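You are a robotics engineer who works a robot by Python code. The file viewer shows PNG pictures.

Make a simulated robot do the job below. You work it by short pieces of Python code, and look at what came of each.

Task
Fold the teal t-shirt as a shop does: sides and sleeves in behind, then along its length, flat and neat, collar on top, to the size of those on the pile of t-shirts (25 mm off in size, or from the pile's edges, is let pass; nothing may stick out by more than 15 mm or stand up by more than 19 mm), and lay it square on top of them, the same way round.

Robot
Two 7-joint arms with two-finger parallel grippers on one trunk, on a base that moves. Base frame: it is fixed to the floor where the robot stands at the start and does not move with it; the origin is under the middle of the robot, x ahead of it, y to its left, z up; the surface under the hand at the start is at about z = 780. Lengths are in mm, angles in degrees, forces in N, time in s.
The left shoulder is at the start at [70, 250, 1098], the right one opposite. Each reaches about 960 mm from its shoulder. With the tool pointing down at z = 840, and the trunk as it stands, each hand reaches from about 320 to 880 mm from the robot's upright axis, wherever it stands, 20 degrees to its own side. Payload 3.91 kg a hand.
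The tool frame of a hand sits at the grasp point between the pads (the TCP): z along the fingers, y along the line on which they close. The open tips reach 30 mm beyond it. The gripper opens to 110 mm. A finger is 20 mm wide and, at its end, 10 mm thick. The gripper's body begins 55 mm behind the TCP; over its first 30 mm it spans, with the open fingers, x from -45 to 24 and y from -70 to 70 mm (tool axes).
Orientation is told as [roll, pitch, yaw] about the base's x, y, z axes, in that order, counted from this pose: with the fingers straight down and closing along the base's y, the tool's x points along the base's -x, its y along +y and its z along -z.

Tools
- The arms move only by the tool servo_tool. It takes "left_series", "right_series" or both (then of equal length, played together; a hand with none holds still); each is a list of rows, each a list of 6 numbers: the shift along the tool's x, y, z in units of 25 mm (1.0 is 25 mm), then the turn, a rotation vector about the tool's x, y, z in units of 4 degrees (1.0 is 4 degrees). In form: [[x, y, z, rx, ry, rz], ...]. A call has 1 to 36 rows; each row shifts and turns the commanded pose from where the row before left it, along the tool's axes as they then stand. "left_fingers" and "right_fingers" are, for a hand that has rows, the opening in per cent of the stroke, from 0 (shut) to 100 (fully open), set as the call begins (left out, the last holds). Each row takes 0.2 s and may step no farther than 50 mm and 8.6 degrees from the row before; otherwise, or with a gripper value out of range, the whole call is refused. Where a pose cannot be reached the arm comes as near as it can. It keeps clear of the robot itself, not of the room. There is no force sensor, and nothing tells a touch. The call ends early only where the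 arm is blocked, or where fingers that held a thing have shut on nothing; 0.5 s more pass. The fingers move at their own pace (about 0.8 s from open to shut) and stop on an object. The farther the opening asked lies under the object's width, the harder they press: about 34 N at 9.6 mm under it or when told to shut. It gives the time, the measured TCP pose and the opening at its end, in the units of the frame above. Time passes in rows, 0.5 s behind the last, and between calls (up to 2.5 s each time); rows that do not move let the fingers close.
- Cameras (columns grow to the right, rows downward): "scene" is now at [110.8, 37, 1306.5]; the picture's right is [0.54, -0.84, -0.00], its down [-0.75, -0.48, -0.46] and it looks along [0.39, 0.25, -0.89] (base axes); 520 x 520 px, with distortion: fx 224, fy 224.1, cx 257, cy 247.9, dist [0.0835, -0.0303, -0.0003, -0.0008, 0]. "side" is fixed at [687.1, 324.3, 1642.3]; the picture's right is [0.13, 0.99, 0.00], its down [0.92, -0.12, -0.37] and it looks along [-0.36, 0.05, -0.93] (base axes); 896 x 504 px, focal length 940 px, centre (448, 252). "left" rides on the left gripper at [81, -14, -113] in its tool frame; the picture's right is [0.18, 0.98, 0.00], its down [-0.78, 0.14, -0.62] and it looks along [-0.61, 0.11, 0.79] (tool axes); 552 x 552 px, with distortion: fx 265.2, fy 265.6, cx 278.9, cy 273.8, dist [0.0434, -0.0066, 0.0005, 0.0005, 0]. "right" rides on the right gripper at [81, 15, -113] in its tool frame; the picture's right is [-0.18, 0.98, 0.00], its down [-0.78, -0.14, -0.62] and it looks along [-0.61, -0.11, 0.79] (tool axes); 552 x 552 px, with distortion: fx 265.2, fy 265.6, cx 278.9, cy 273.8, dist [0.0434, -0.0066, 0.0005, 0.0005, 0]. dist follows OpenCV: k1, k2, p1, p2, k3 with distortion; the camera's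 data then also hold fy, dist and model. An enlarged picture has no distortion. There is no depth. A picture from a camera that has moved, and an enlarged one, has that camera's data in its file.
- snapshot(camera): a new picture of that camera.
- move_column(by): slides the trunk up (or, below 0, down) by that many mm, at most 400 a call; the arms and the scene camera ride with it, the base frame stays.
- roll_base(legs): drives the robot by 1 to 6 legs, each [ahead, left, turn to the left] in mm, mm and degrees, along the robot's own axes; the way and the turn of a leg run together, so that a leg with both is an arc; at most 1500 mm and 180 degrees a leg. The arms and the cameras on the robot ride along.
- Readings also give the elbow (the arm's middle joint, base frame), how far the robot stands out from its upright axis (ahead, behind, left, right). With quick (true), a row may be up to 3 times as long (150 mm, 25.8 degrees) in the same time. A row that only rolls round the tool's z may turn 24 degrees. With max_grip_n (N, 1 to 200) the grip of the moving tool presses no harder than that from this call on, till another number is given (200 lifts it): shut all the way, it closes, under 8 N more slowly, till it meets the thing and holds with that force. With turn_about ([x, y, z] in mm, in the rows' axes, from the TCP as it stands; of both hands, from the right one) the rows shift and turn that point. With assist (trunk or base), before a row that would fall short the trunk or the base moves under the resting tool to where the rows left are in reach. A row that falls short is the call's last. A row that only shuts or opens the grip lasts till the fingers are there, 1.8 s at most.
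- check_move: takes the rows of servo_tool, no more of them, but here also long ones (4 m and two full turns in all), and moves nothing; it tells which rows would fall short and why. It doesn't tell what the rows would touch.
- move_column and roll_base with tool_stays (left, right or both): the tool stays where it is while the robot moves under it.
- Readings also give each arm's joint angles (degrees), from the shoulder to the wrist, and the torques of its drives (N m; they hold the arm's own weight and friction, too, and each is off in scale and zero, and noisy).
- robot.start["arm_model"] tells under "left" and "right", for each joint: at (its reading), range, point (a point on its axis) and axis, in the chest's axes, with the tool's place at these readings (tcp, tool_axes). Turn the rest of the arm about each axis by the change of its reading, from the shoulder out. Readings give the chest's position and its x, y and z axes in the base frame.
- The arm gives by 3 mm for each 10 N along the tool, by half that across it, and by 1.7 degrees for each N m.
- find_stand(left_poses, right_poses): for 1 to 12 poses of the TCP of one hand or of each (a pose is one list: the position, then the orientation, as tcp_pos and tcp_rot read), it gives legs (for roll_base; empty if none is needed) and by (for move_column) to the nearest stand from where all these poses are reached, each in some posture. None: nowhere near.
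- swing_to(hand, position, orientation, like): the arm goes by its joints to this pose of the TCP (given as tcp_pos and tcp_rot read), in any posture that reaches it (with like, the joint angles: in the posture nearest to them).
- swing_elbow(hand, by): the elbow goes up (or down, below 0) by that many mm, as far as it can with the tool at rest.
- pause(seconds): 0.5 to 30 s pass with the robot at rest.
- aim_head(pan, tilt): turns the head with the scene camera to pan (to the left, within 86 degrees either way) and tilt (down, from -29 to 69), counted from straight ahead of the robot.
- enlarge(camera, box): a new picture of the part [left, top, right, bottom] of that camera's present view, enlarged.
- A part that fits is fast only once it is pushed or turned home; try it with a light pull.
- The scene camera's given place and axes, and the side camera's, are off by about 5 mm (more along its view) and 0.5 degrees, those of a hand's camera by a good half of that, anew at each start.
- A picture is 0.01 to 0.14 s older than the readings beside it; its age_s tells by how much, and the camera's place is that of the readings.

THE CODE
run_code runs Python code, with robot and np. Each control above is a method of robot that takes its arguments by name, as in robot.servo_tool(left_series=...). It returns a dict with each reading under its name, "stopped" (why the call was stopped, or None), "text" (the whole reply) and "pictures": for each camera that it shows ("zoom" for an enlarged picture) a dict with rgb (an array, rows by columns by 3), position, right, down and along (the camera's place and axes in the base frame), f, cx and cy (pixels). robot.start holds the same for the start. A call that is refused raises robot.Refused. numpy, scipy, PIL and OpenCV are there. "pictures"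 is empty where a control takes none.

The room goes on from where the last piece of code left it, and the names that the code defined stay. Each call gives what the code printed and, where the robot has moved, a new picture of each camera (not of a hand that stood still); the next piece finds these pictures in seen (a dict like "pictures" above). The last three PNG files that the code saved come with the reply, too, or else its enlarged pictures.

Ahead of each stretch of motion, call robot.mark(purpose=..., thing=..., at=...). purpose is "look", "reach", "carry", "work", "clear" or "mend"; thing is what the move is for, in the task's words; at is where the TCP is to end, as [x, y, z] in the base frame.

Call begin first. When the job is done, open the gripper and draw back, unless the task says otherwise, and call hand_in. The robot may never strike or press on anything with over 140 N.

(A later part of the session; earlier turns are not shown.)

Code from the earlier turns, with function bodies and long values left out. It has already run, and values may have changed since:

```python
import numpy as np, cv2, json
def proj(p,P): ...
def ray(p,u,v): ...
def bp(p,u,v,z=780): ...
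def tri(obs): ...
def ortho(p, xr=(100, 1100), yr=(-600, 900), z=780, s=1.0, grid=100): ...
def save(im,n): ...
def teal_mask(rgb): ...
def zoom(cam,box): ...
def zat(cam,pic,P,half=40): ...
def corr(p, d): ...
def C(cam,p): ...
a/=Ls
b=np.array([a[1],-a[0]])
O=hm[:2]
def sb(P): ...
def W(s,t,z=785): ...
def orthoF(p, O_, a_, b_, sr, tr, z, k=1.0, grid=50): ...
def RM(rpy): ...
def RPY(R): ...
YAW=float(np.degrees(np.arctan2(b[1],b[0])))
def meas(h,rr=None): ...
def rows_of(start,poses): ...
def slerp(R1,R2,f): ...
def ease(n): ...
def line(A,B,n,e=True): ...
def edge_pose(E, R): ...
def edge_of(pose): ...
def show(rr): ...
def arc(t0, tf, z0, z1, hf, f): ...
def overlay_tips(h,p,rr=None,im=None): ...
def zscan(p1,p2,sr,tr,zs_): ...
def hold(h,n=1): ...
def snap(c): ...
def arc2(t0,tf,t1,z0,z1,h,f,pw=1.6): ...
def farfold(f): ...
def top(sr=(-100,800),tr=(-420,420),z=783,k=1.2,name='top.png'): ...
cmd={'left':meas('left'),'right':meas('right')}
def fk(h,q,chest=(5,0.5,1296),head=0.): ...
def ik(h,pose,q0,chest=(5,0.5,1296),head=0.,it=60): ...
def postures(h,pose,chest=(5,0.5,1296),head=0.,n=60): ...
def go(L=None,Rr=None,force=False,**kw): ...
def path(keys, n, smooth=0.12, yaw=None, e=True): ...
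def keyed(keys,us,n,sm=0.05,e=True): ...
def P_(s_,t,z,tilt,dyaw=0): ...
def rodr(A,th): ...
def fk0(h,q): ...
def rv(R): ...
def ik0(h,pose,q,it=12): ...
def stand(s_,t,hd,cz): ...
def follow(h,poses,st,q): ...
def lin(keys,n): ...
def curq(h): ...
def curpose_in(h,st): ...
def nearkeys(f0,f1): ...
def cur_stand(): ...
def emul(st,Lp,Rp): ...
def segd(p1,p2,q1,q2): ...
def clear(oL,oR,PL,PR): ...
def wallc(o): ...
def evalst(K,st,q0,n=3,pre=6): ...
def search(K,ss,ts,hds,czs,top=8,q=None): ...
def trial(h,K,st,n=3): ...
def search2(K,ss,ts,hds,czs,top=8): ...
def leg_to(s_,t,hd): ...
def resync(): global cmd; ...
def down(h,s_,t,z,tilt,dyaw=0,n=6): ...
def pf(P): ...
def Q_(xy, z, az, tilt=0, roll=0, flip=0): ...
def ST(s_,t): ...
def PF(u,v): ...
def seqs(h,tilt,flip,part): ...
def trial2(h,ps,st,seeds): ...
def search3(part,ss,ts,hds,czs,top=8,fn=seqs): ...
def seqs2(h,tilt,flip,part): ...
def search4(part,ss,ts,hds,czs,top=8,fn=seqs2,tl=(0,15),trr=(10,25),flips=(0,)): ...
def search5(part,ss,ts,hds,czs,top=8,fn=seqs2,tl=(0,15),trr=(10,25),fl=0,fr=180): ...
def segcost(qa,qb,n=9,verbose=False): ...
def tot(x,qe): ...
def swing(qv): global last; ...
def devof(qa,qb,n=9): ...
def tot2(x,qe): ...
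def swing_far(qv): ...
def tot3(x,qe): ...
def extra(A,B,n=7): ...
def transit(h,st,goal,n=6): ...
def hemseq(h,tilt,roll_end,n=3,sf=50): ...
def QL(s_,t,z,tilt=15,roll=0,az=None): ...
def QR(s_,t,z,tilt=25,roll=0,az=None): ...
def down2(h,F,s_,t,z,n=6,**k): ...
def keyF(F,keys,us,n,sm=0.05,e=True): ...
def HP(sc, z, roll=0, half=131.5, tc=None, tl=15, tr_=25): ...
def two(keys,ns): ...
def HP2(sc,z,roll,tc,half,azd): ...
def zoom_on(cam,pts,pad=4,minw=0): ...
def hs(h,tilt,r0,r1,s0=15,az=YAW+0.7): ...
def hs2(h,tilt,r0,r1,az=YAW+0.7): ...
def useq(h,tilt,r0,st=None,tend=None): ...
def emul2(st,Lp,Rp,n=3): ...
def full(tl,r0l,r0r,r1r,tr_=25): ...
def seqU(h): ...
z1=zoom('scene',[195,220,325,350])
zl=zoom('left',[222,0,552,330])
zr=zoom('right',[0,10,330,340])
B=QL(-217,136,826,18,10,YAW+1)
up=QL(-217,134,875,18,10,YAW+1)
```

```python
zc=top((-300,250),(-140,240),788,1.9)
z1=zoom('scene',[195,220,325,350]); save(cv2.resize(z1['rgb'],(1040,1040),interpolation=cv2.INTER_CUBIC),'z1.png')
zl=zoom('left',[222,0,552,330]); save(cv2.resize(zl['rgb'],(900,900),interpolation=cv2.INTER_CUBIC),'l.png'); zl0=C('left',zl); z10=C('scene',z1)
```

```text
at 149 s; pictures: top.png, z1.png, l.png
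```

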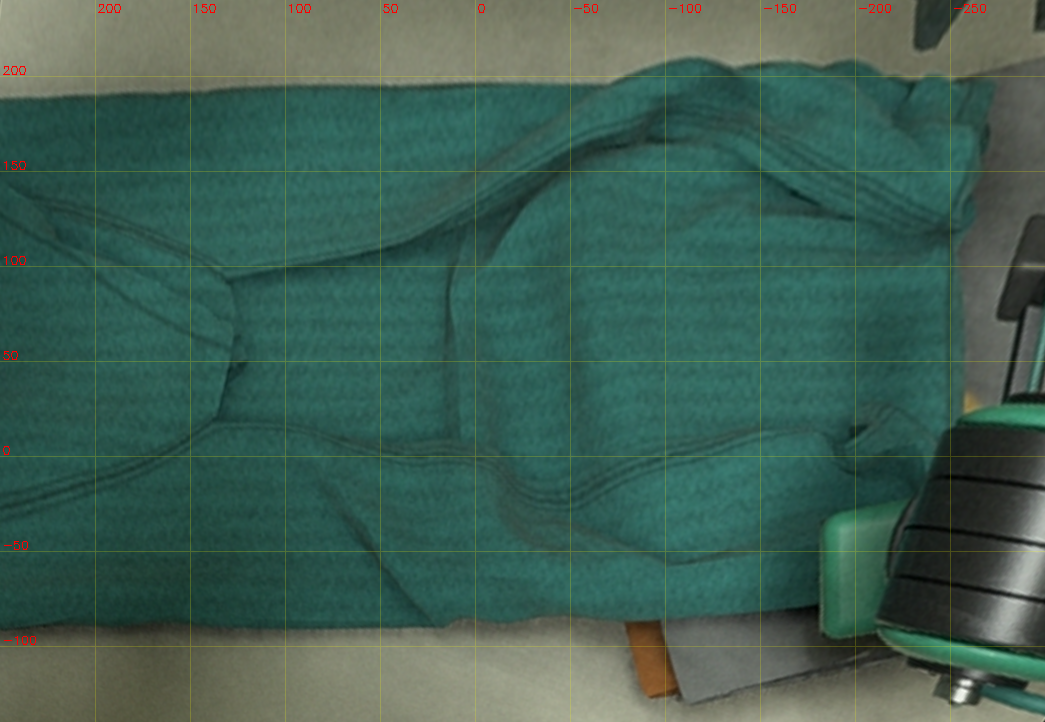

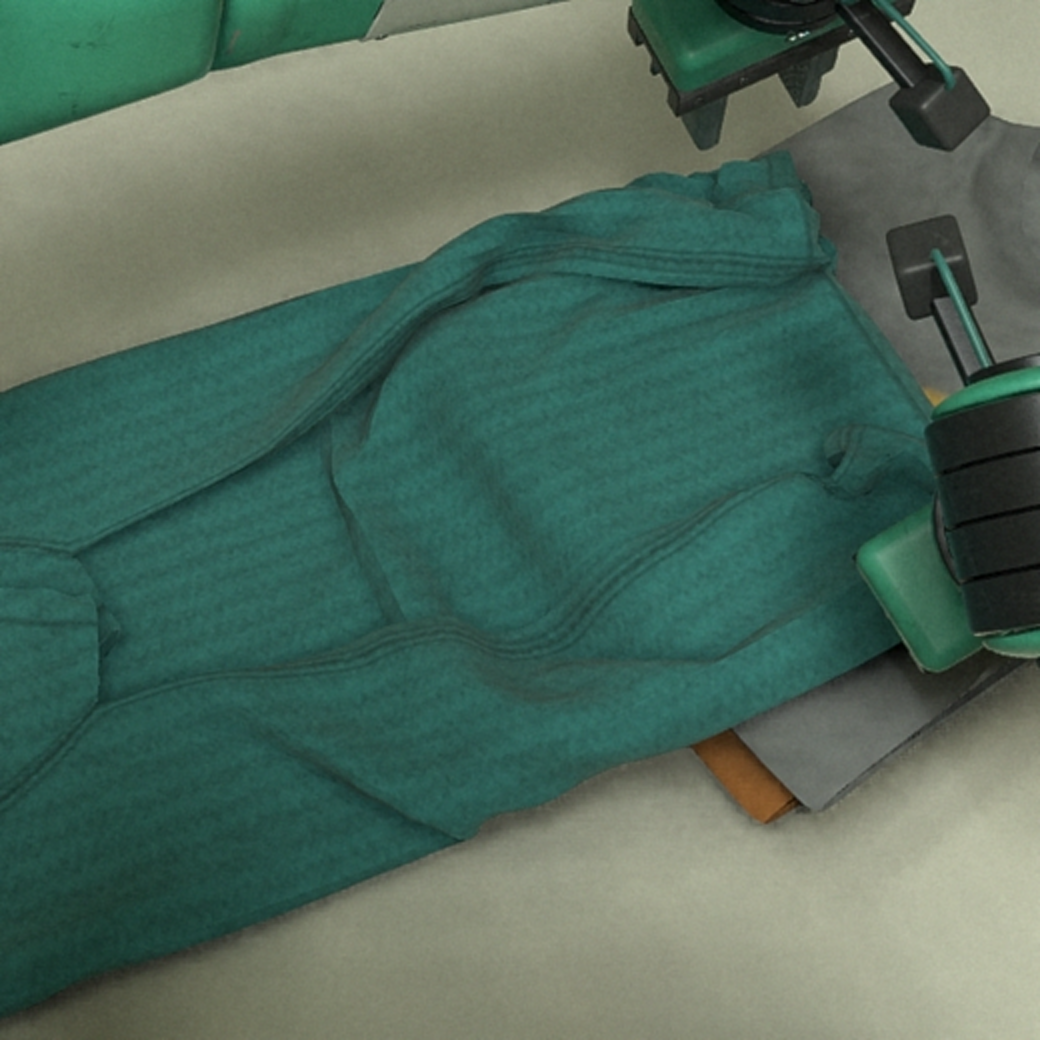

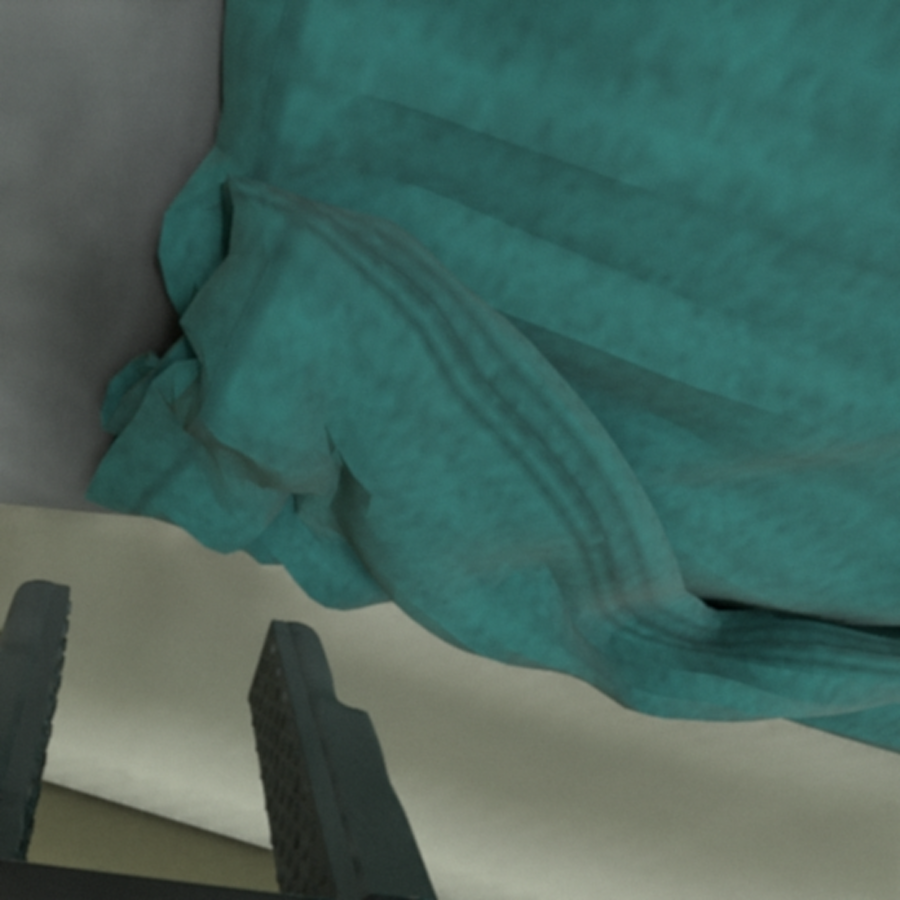

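```python
G=Q_(ST(72,49),850,YAW+90.7,0,0,0)
robot.mark(purpose='mend',thing='teal t-shirt: draw the two side flaps in at the fold line',at=[float(v) for v in G[0]])
rr=go(line(cmd['left'],G,15),None,lf=100)
cl=C('left',snap('left'))
save(orthoF(cl,O,a,b,(-40,260),(-120,220),785,3,50),'l.png')
```

```text
t 152.8 stopped None chest [120.1, -56.8, 1230.7] base [115.8, -55.9, -1.5]
left tcp [664.9  11.2 880.3] [0.0, 0.0, 108.0] w 110.2 edge s,t,z [71.3 49.3] 850.3 err [ 0.5 -0.6  0.3]
    q [78.8, 28.2, -99.5, 99.8, -102.7, 77.2, 3.3] tq [21.98, 3.02, 8.27, 0.41, 0.11, -0.1, -0.13] elb [549.8, 355.0, 1157.9]
right tcp [ 607.6 -293.   865.4] [23.5, 20.4, -153.2] w 2.0 edge s,t,z [-214.2  -93. ] 836.1 err [ 0.4 -1.2  0.1]
    q [81.2, 45.5, -115.9, 124.4, -144.5, 80.0, 69.8] tq [21.52, 1.56, 3.07, 2.14, -0.4, 0.67, -0.11] elb [460.1, -587.8, 1178.1]
at 153 s; pictures: scene, left, side, l.png
```

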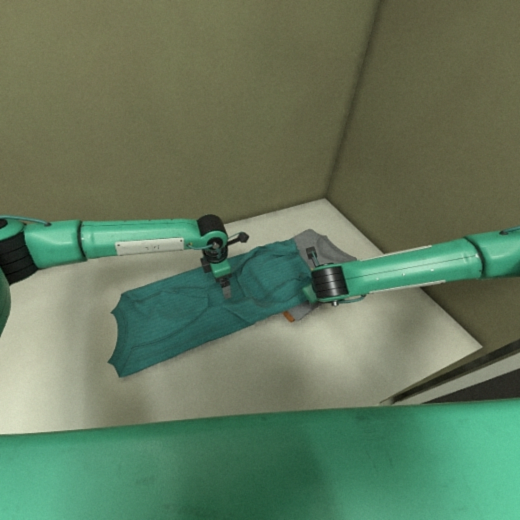

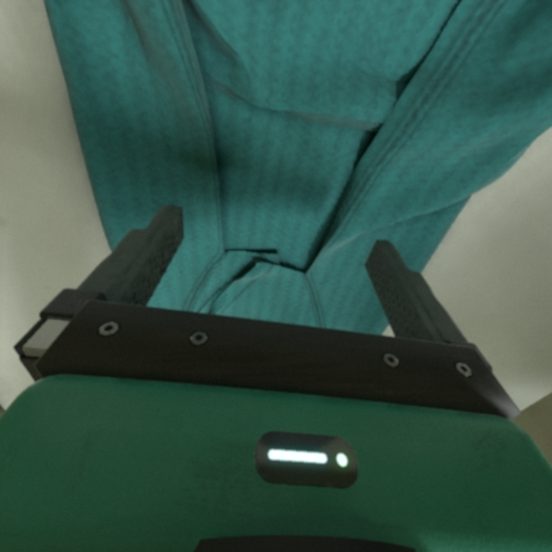

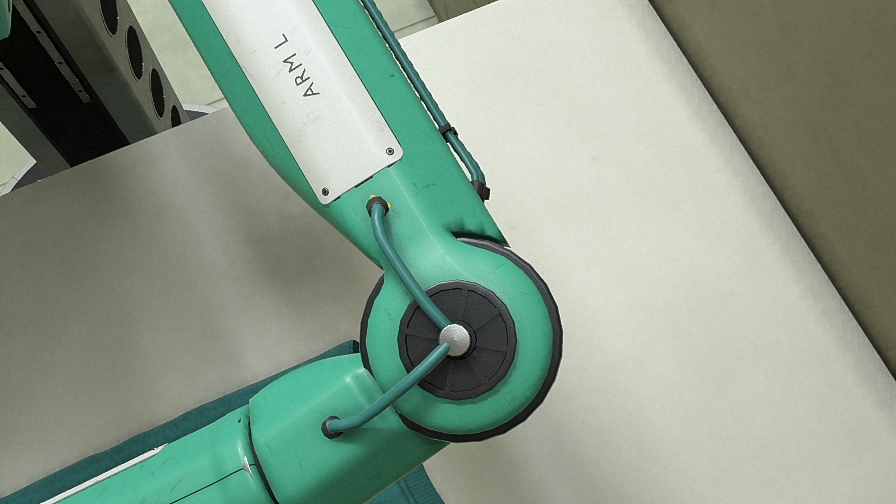

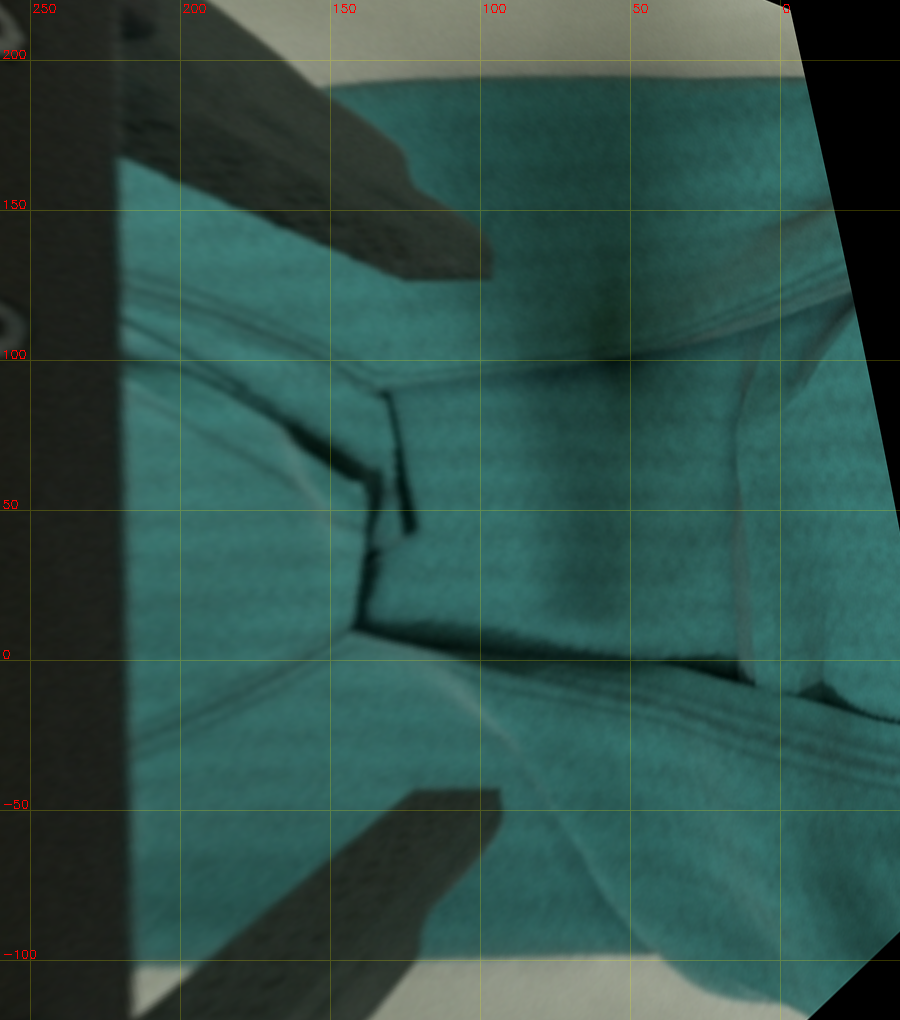

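```python
F=lambda s_,t,z: Q_(ST(s_,t),z,YAW+90.7,0,0,0)
rr=go(down2('left',F,80,48,782.5,7),None)
```

```text
t 154.4 stopped None chest [118.8, -56.7, 1231.2] base [115.8, -55.9, -1.5]
left tcp [661.8  18.6 815.8] [0.1, 0.1, 107.9] w 110.2 edge s,t,z [79.6 48.5] 785.8 err [ 0.7 -0.5  3.3]
    q [73.5, 27.6, -101.9, 95.8, -107.4, 72.4, 1.7] tq [17.28, 4.41, 6.42, -0.16, -0.16, -0.36, -0.07] elb [542.1, 352.0, 1123.9]
right tcp [ 607.  -292.8  865.9] [23.6, 20.5, -153.2] w 2.0 edge s,t,z [-213.9  -93.4] 836.6 err [-0.2 -1.   0.6]
    q [81.2, 45.5, -115.9, 124.4, -144.6, 80.0, 69.8] tq [21.12, 1.46, 2.93, 1.81, -0.44, 0.58, -0.13] elb [460.1, -587.8, 1178.1]
at 154 s; pictures: scene, left, side
```

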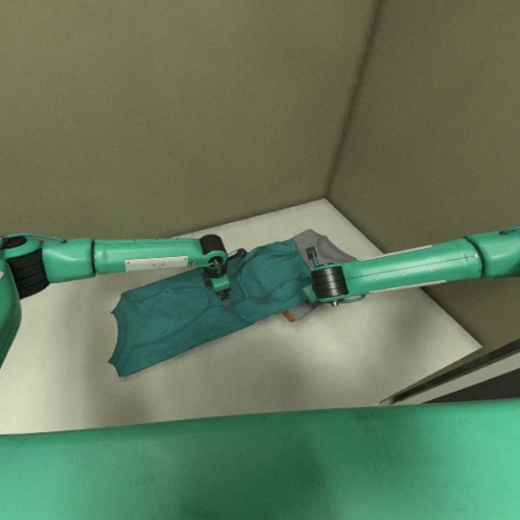

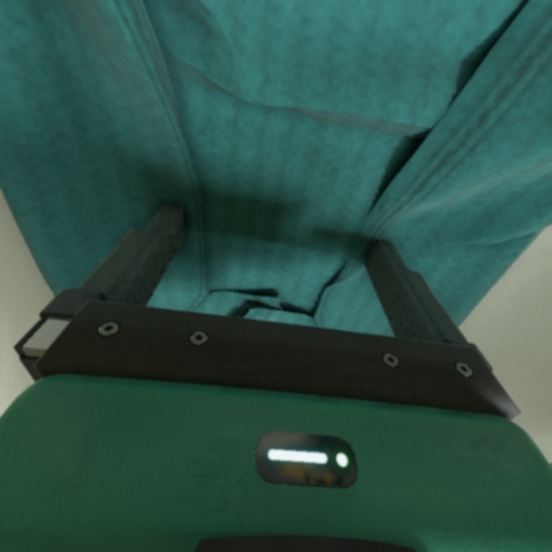

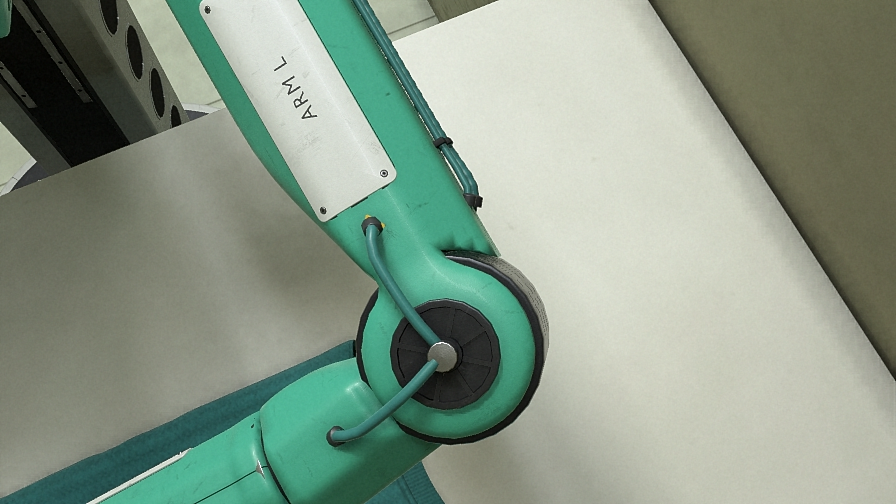

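```python
rr=go(line(cmd['left'],F(80,46,783),3,False),None,lf=68)
```

```text
t 155.4 stopped None chest [119.3, -56.9, 1231.0] base [115.8, -55.9, -1.5]
left tcp [661.2  17.8 815.8] [0.1, -0.3, 107.9] w 72.4 edge s,t,z [77.8 47.7] 785.8 err [ 2.  -0.8  2.8]
    q [73.6, 27.4, -101.9, 95.7, -107.3, 72.9, 1.9] tq [17.9, 2.76, 6.08, 0.55, 0.13, -0.39, -0.02] elb [543.0, 350.2, 1124.1]
right tcp [ 607.4 -292.9  865.6] [23.5, 20.4, -153.2] w 2.0 edge s,t,z [-214.1  -93.1] 836.3 err [ 0.2 -1.1  0.3]
    q [81.2, 45.5, -115.9, 124.4, -144.5, 79.9, 69.7] tq [22.16, 2.17, 2.98, 2.64, -0.43, 0.72, -0.09] elb [460.1, -587.8, 1178.1]
at 156 s; pictures: scene, left, side
```

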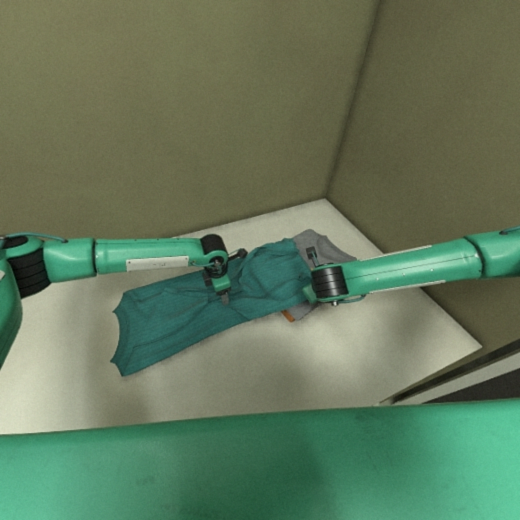

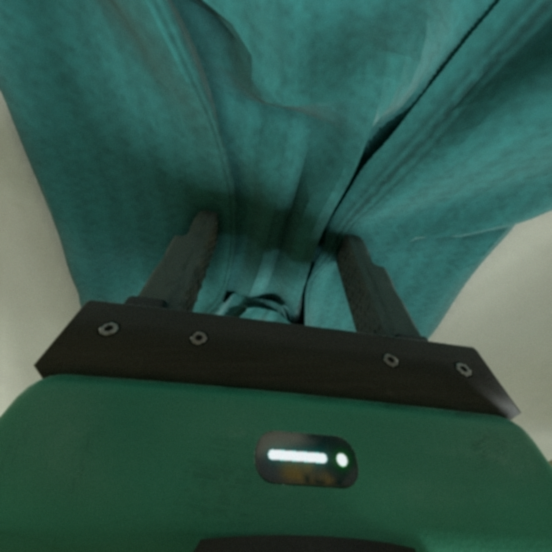

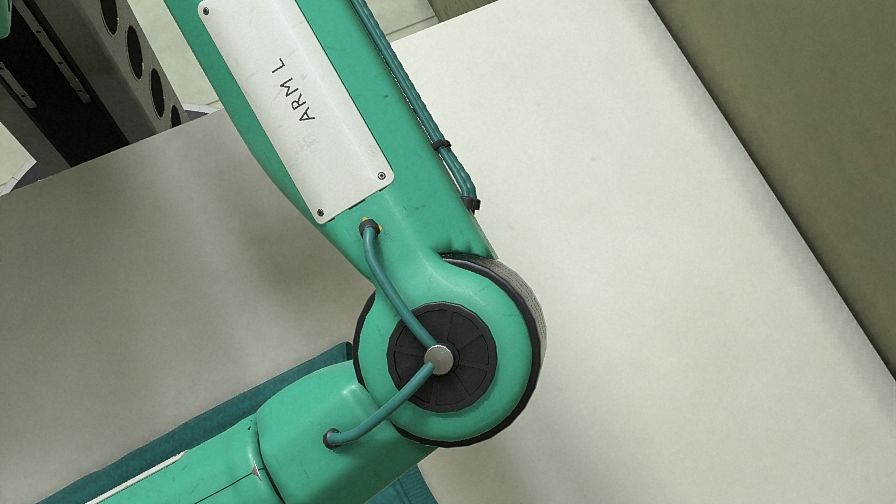

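```python
zl=zoom('left',[130,60,430,360]); save(cv2.resize(zl['rgb'],(900,900),interpolation=cv2.INTER_CUBIC),'l.png')
zc=top((-300,450),(-160,260),788,1.4)
```

```text
at 156 s; pictures: l.png, top.png
```

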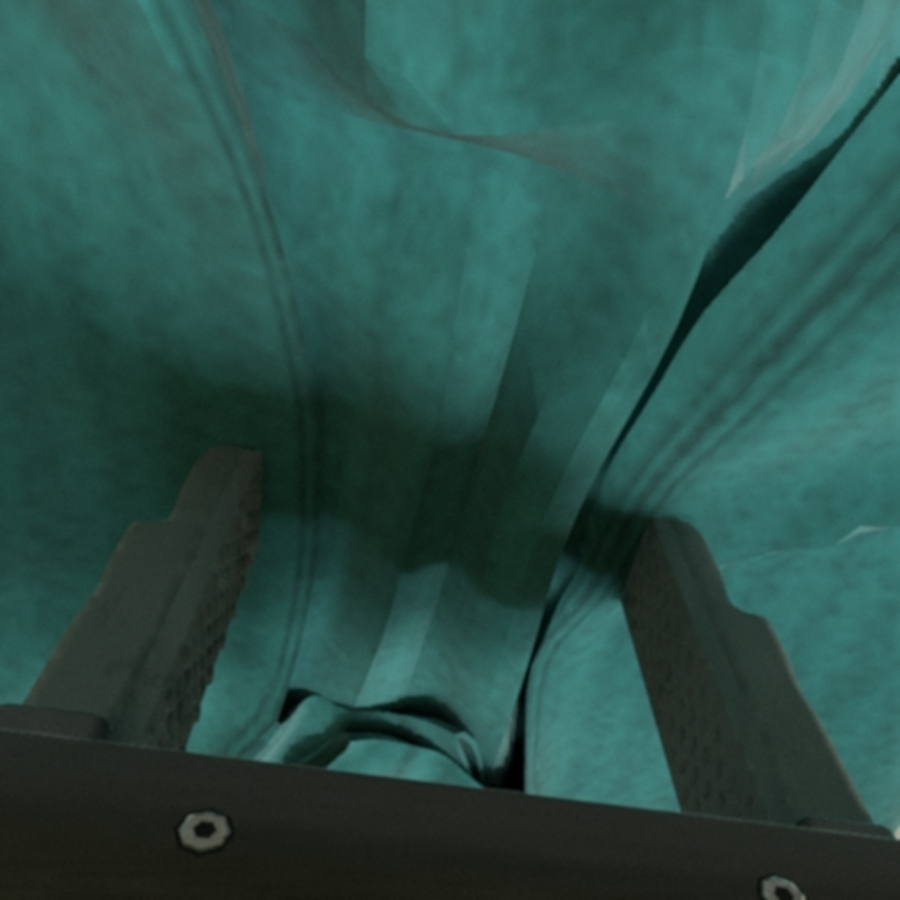

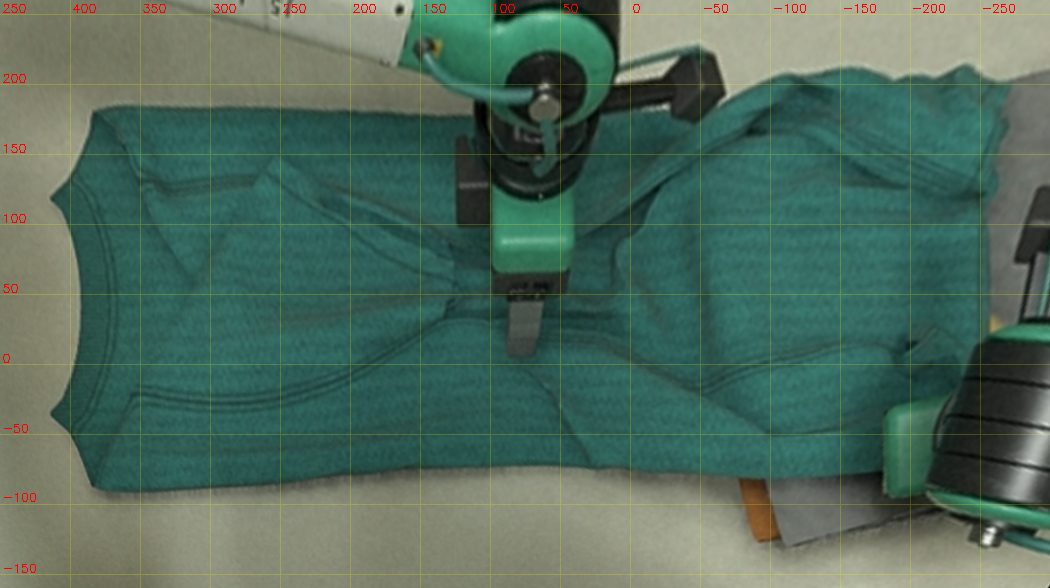

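```python
rr=go(line(cmd['left'],F(80,48,783),3,False),None,lf=100,quiet=True)
mid=F(78,52,815); G=QL(48,100,850,10,0,YAW+0.7)
robot.mark(purpose='mend',thing='teal t-shirt: pinch the far flap at its seam',at=[float(v) for v in G[0]])
rr=go(line(cmd['left'],mid,2,False),None,quiet=True)
rr=go(line(mid,G,13),None,lf=34)
cl=C('left',snap('left'))
save(orthoF(cl,O,a,b,(-100,200),(0,230),788,3,50),'l.png')
zc=top((-300,450),(-160,260),788,1.4)
```

```text
Traceback (most recent call last):
  File "code122", line 5, in <module>
    rr=go(line(mid,G,13),None,lf=34)
  File "code23", line 8, in go
    return _go(L,Rr,**kw)
  File "code10", line 17, in go
    rr=robot.servo_tool(**args,**kw); last=rr
Refused: row 7 steps farther than a row can; nothing moved
at 158 s; pictures: scene, left, side
```

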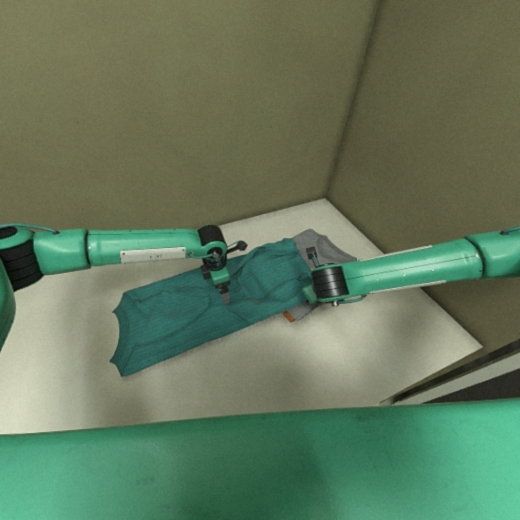

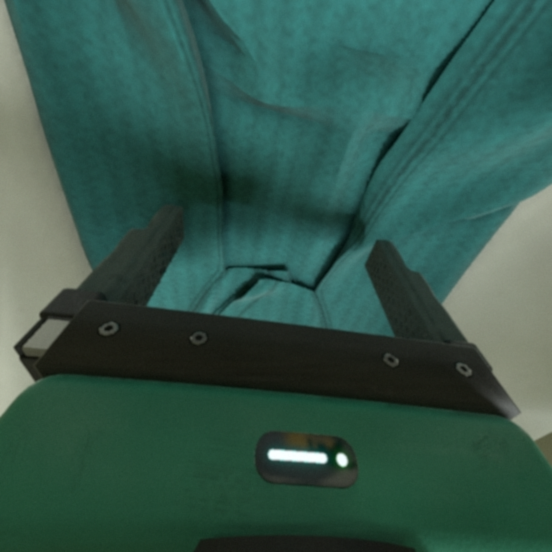

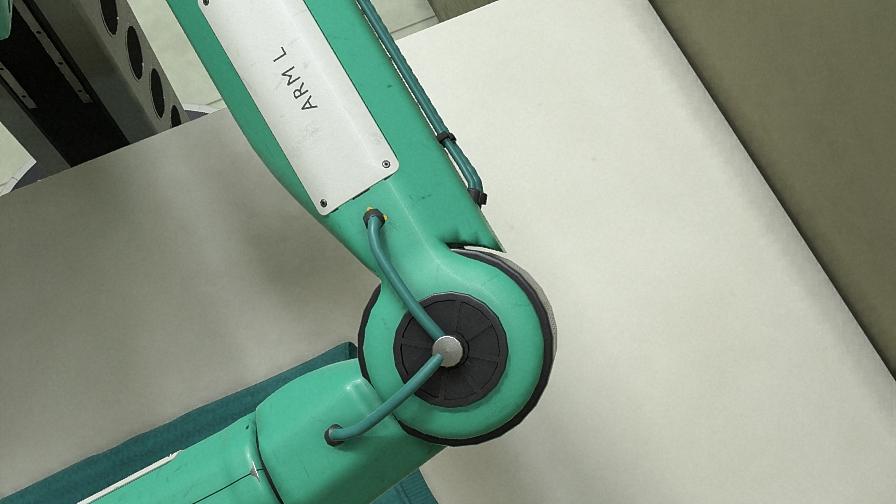

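```python
cl=C('left',snap('left'))
save(orthoF(cl,O,a,b,(-40,200),(-120,220),786,3,50),'l.png')
zc=top((-300,450),(-160,260),788,1.4)
zl=zoom('left',[130,0,480,350]); save(cv2.resize(zl['rgb'],(900,900),interpolation=cv2.INTER_CUBIC),'z1.png')
```

```text
at 158 s; pictures: l.png, top.png, z1.png
```

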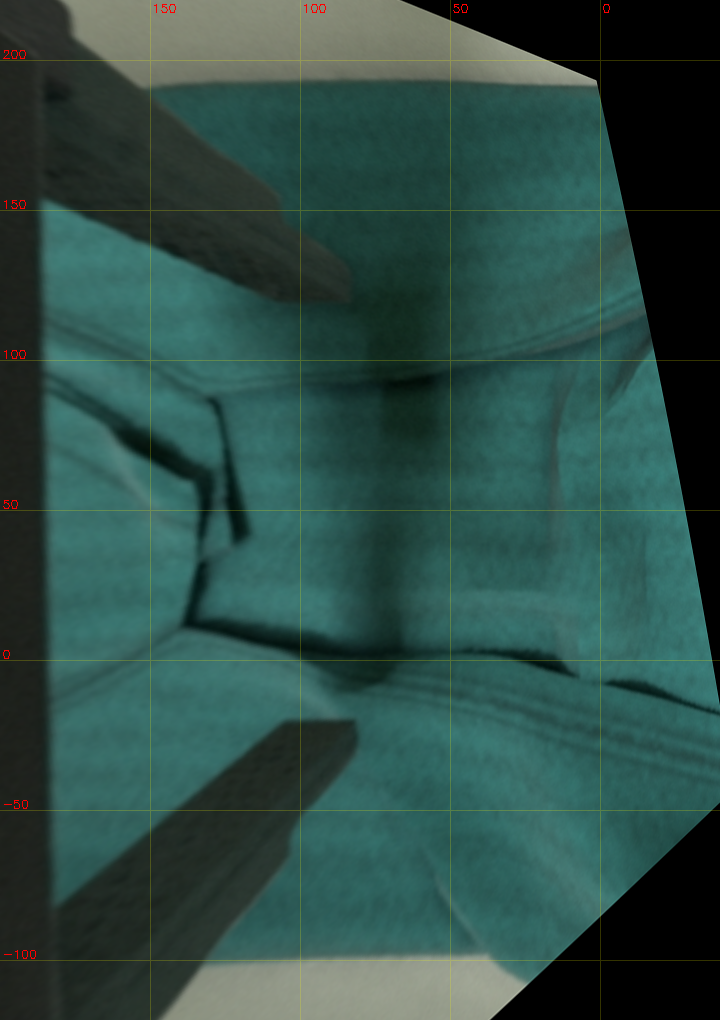

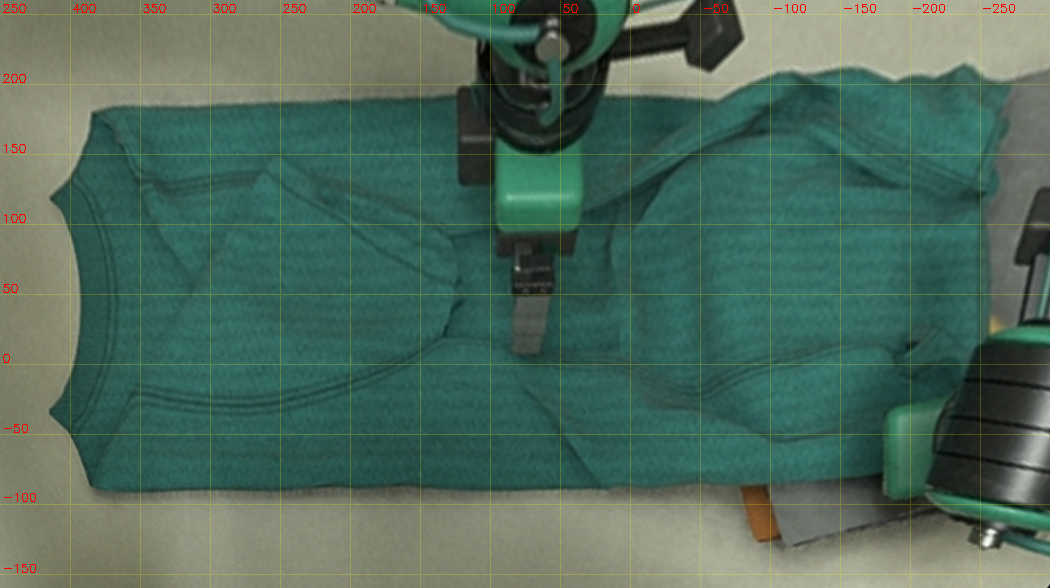

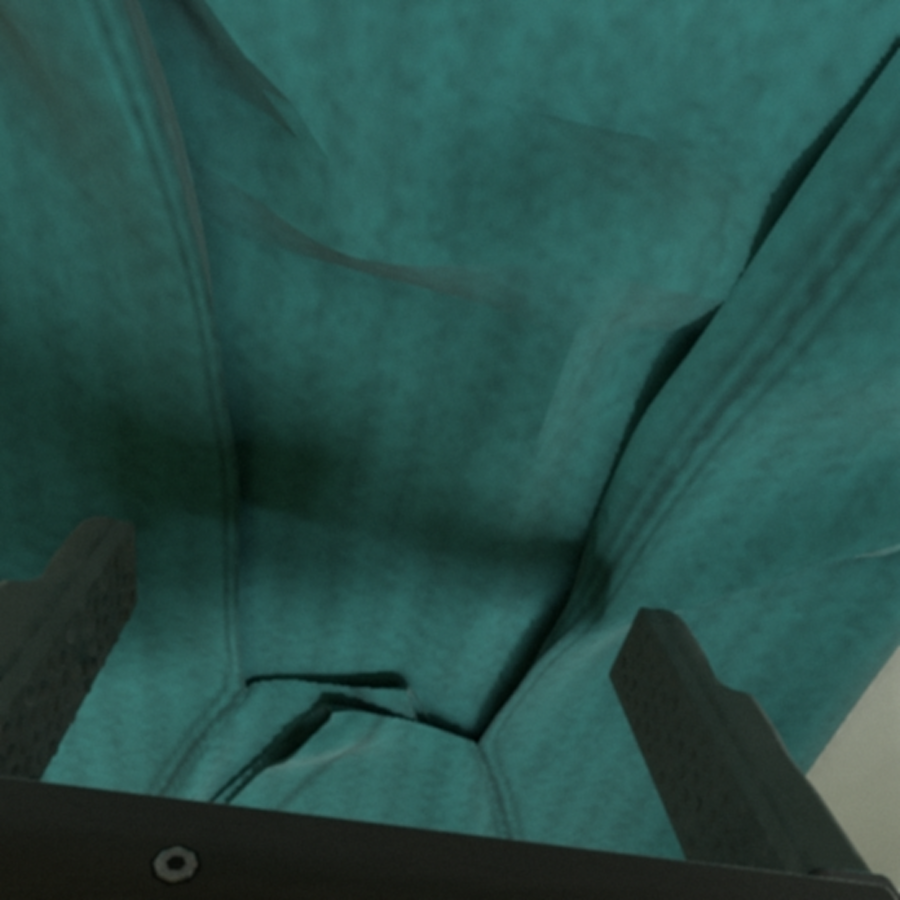

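```python
FL=lambda s_,t,z: QL(s_,t,z,5,0,YAW+0.7)
G=FL(52,102,830)
ps=line(cmd['left'],G,12,False)+line(G,FL(52,102,792),3,False)+line(FL(52,102,792),FL(52,102,782.5),2,False)
rr=go(ps,None,lf=32)
```

```text
t 161.4 stopped None chest [119.1, -57.4, 1230.7] base [115.8, -55.9, -1.5]
left tcp [728.9   9.7 815.7] [0.0, -5.2, 18.1] w 35.0 edge s,t,z [ 50.9 102.8] 784.9 err [ 1.  -0.9  2.4]
    q [79.2, 21.8, -108.4, 85.2, -104.6, 66.8, -91.4] tq [19.56, 3.33, 6.58, -1.16, -0.03, -0.17, -0.08] elb [565.0, 313.9, 1153.9]
right tcp [ 606.4 -293.4  865.3] [23.5, 20.5, -153.2] w 2.0 edge s,t,z [-214.3  -94.2] 836.0 err [-0.8 -1.6  0. ]
    q [81.2, 45.6, -115.9, 124.5, -144.6, 80.0, 69.8] tq [21.06, 1.58, 3.11, 1.93, -0.37, 0.58, -0.15] elb [460.0, -588.1, 1177.0]
at 161 s; pictures: scene, left, side
```

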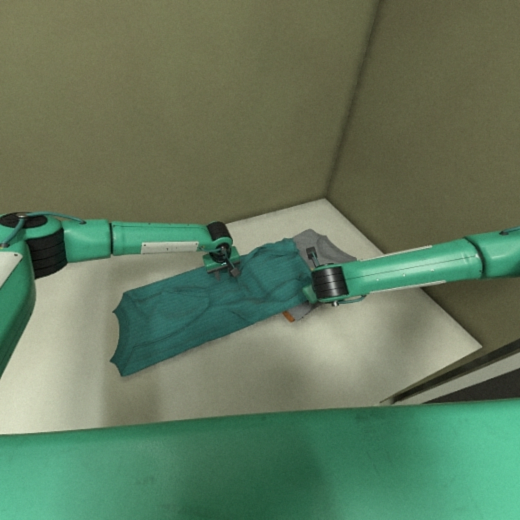

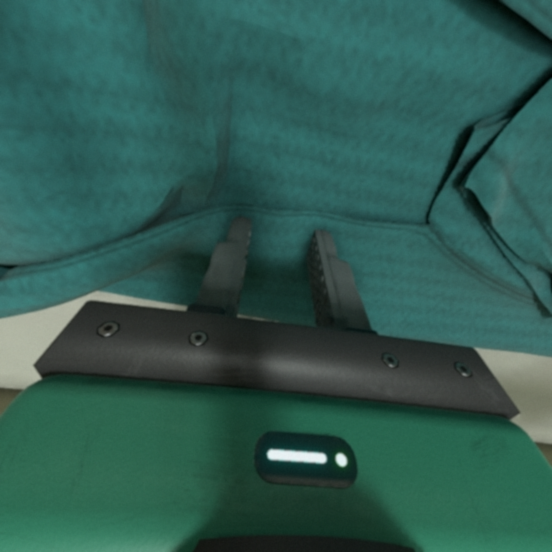

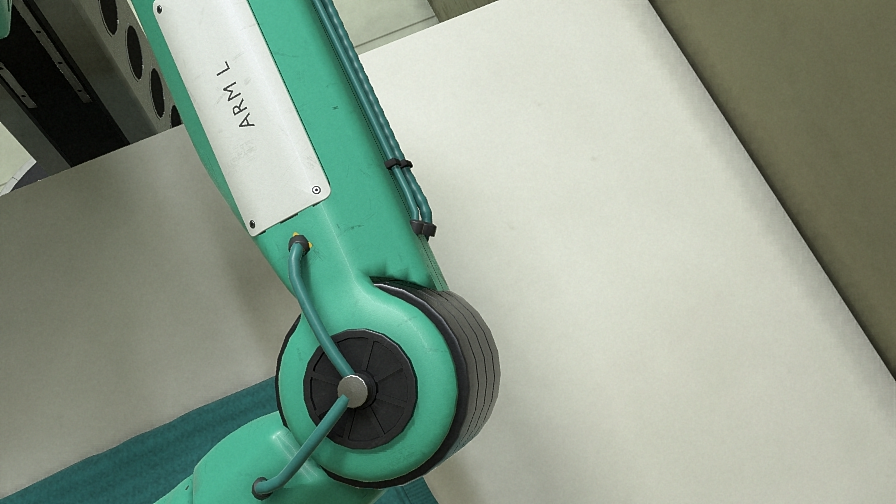

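```python
B=FL(66,102,783)
rr=go(line(cmd['left'],B,4,False)+[B]*4,None,lf=0,max_grip_n=20,quiet=True); print(rr['left_grip_width'])
rr=go(line(B,FL(66,98,808),4),None)
zl=zoom('left',[130,60,430,360]); save(cv2.resize(zl['rgb'],(900,900),interpolation=cv2.INTER_CUBIC),'z1.png')
```

```text
2.7
t 164.6 stopped None chest [120.0, -57.0, 1230.4] base [115.8, -55.9, -1.5]
left tcp [721.1  22.6 838.7] [-0.1, -5.0, 18.1] w 2.4 edge s,t,z [65.4 99. ] 807.9 err [ 1.1 -0.2 -0.1]
    q [81.2, 24.7, -107.8, 89.7, -104.0, 68.3, -90.6] tq [22.58, 2.8, 7.92, -0.82, -0.06, -0.13, -0.05] elb [561.0, 333.0, 1168.2]
right tcp [ 606.8 -293.1  865.2] [23.5, 20.4, -153.2] w 2.0 edge s,t,z [-214.1  -93.8] 835.9 err [-0.4 -1.3 -0.1]
    q [81.2, 45.6, -115.9, 124.5, -144.6, 80.1, 69.8] tq [21.41, 1.55, 2.98, 2.2, -0.4, 0.69, -0.1] elb [460.0, -588.1, 1177.0]
at 165 s; pictures: scene, left, side, z1.png
```

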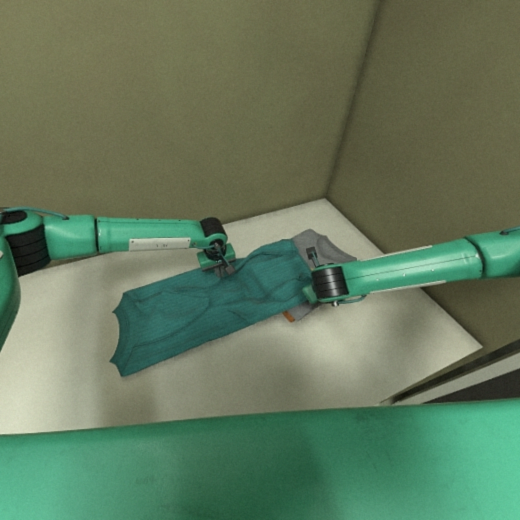

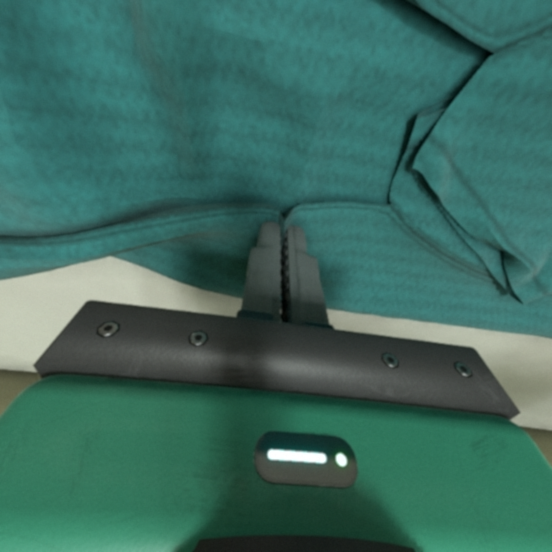

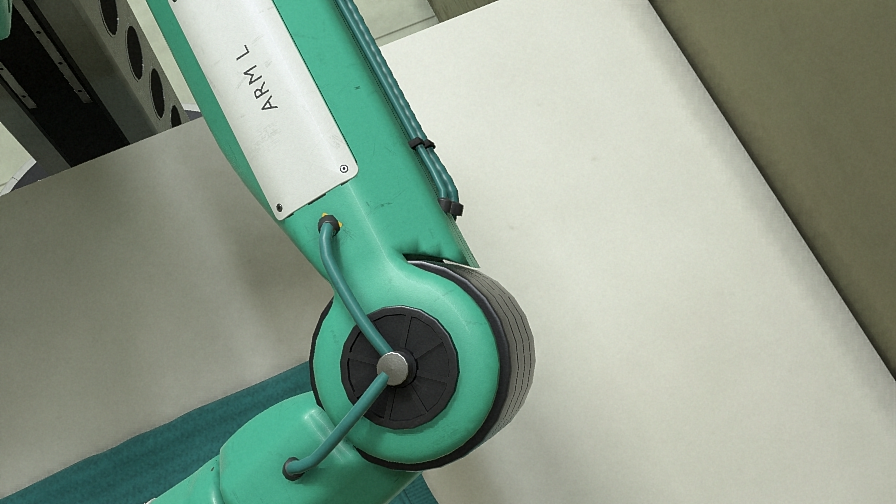

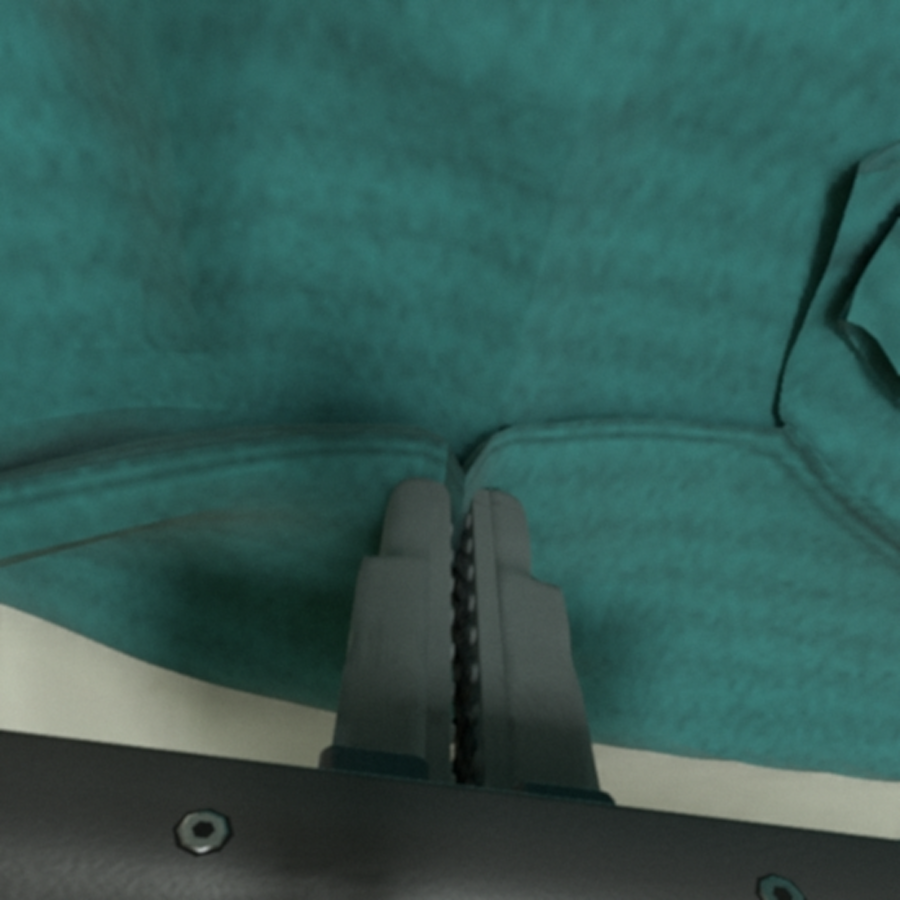

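```python
B=FL(65,58,800)
robot.mark(purpose='mend',thing='teal t-shirt: draw the far flap inward',at=[float(v) for v in B[0]])
rr=go(line(cmd['left'],B,6),None)
zc=top((-300,450),(-160,260),788,1.4)
cl=C('left',snap('left'))
save(orthoF(cl,O,a,b,(-100,260),(-50,230),787,2.5,50),'l.png')
```

```text
t 166.4 stopped None chest [119.9, -57.0, 1230.4] base [115.8, -55.9, -1.5]
left tcp [683.1   9.5 830.5] [-0.1, -5.1, 18.1] w 2.4 edge s,t,z [64.1 58.9] 799.7 err [ 1.  -0.5 -0.3]
    q [80.3, 24.7, -108.8, 95.3, -107.3, 68.7, -84.0] tq [21.66, 2.35, 8.1, 0.03, 0.05, -0.14, -0.08] elb [560.0, 332.9, 1162.0]
right tcp [ 606.8 -293.1  865.1] [23.5, 20.4, -153.2] w 2.0 edge s,t,z [-214.1  -93.8] 835.8 err [-0.4 -1.3 -0.2]
    q [81.2, 45.6, -115.9, 124.5, -144.6, 80.1, 69.8] tq [21.44, 1.64, 3.03, 2.37, -0.39, 0.68, -0.13] elb [460.0, -588.1, 1177.0]
at 167 s; pictures: scene, left, side, top.png, l.png
```

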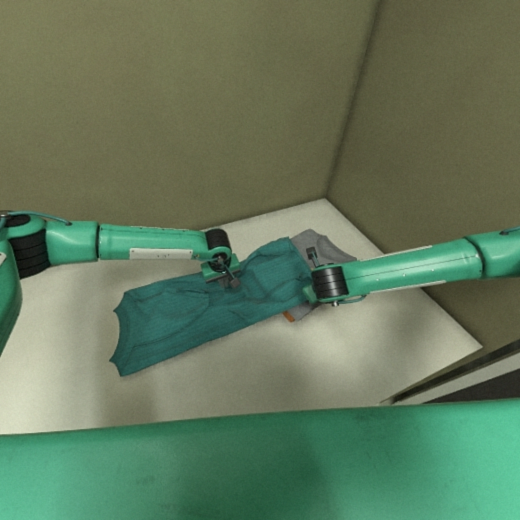

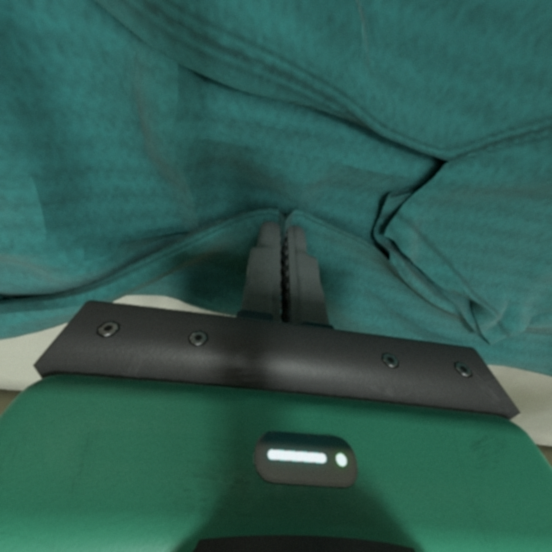

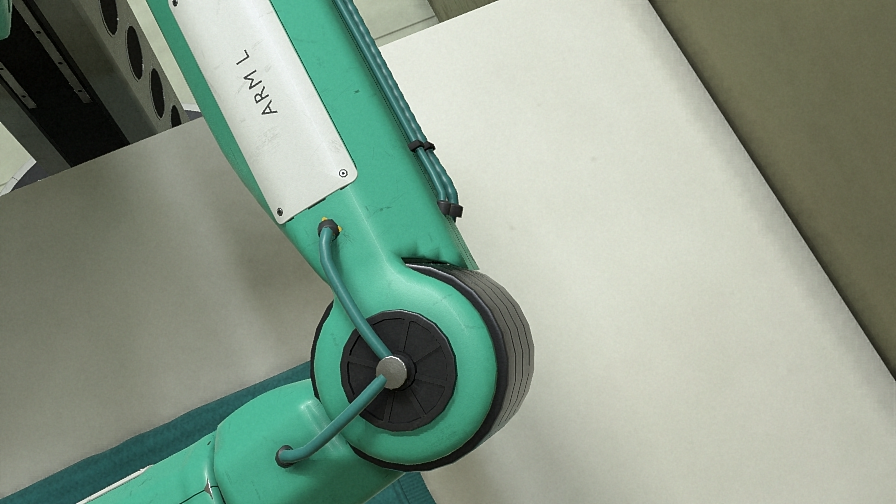

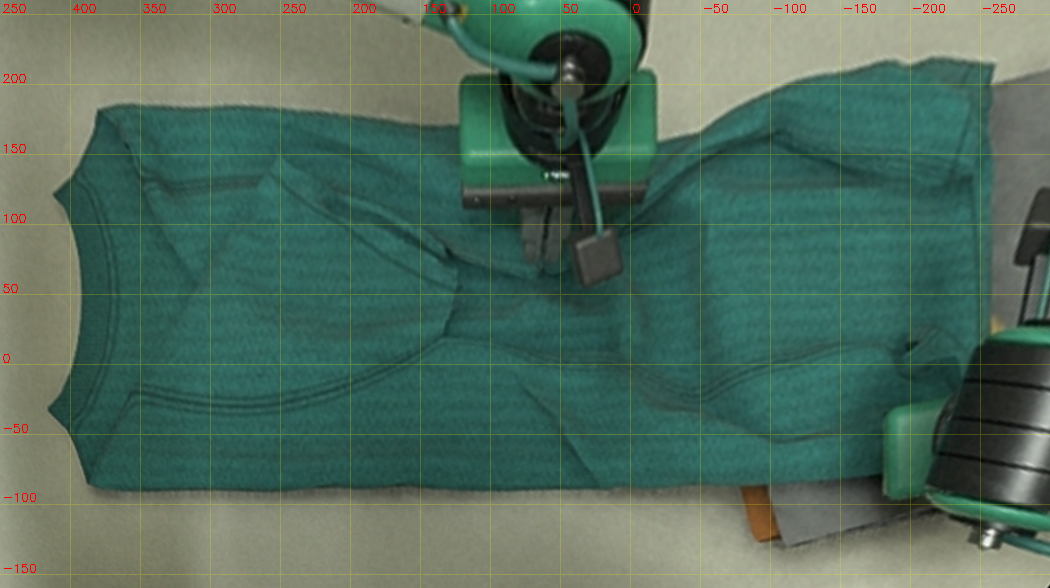

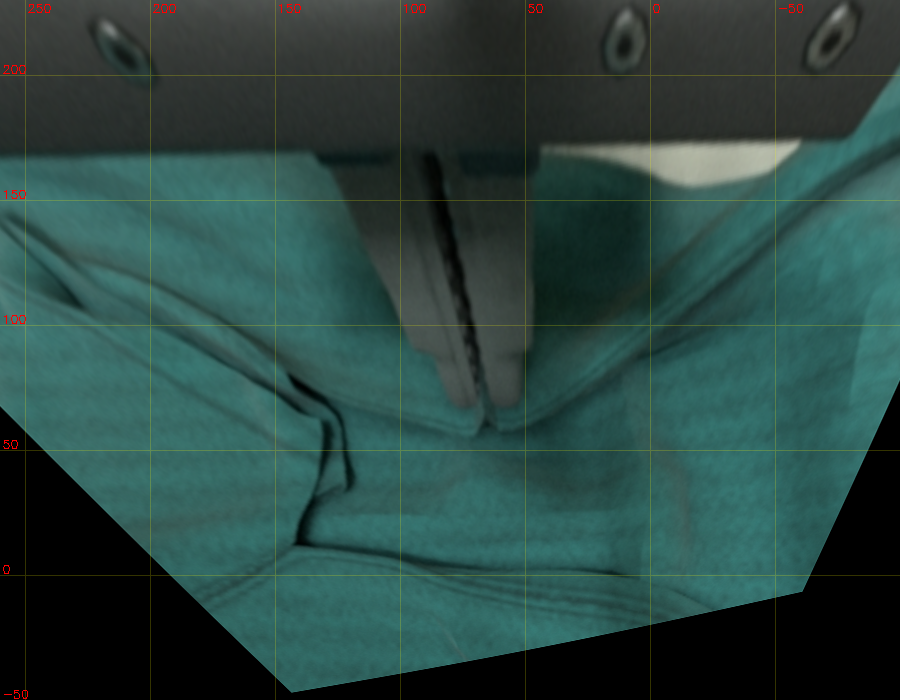

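```python
rr=go(line(cmd['left'],FL(65,57,784),3),None,quiet=True)
B=FL(51,57,784)
rr=go(line(cmd['left'],B,2,False),None,lf=32,quiet=True)
G=QL(20,60,860,10,0,YAW+0.7)
rr=go(line(B,FL(51,57,805),2,False)+line(FL(51,57,805),G,4),None)
zc=top((-300,450),(-160,260),788,1.4)
cl=C('left',snap('left'))
save(orthoF(cl,O,a,b,(-130,260),(-120,230),787,2.5,50),'l.png')
```

```text
t 170.9 stopped None chest [119.9, -57.3, 1229.5] base [115.8, -55.9, -1.5]
left tcp [695.6 -35.  890.8] [0.1, -9.8, 18.1] w 35.7 edge s,t,z [18.1 60.3] 859.5 err [ 0.9 -1.8 -0.5]
    q [85.9, 19.4, -107.1, 95.8, -106.4, 73.6, -79.5] tq [22.69, 2.66, 8.26, -0.8, -0.15, -0.09, -0.03] elb [576.1, 296.9, 1197.1]
right tcp [ 606.8 -293.2  865.1] [23.5, 20.4, -153.2] w 2.0 edge s,t,z [-214.2  -93.8] 835.8 err [-0.4 -1.4 -0.2]
    q [81.3, 45.6, -115.9, 124.6, -144.5, 80.1, 69.8] tq [21.63, 1.71, 3.01, 2.18, -0.4, 0.69, -0.12] elb [460.0, -588.1, 1177.0]
at 171 s; pictures: scene, left, side, top.png, l.png
```

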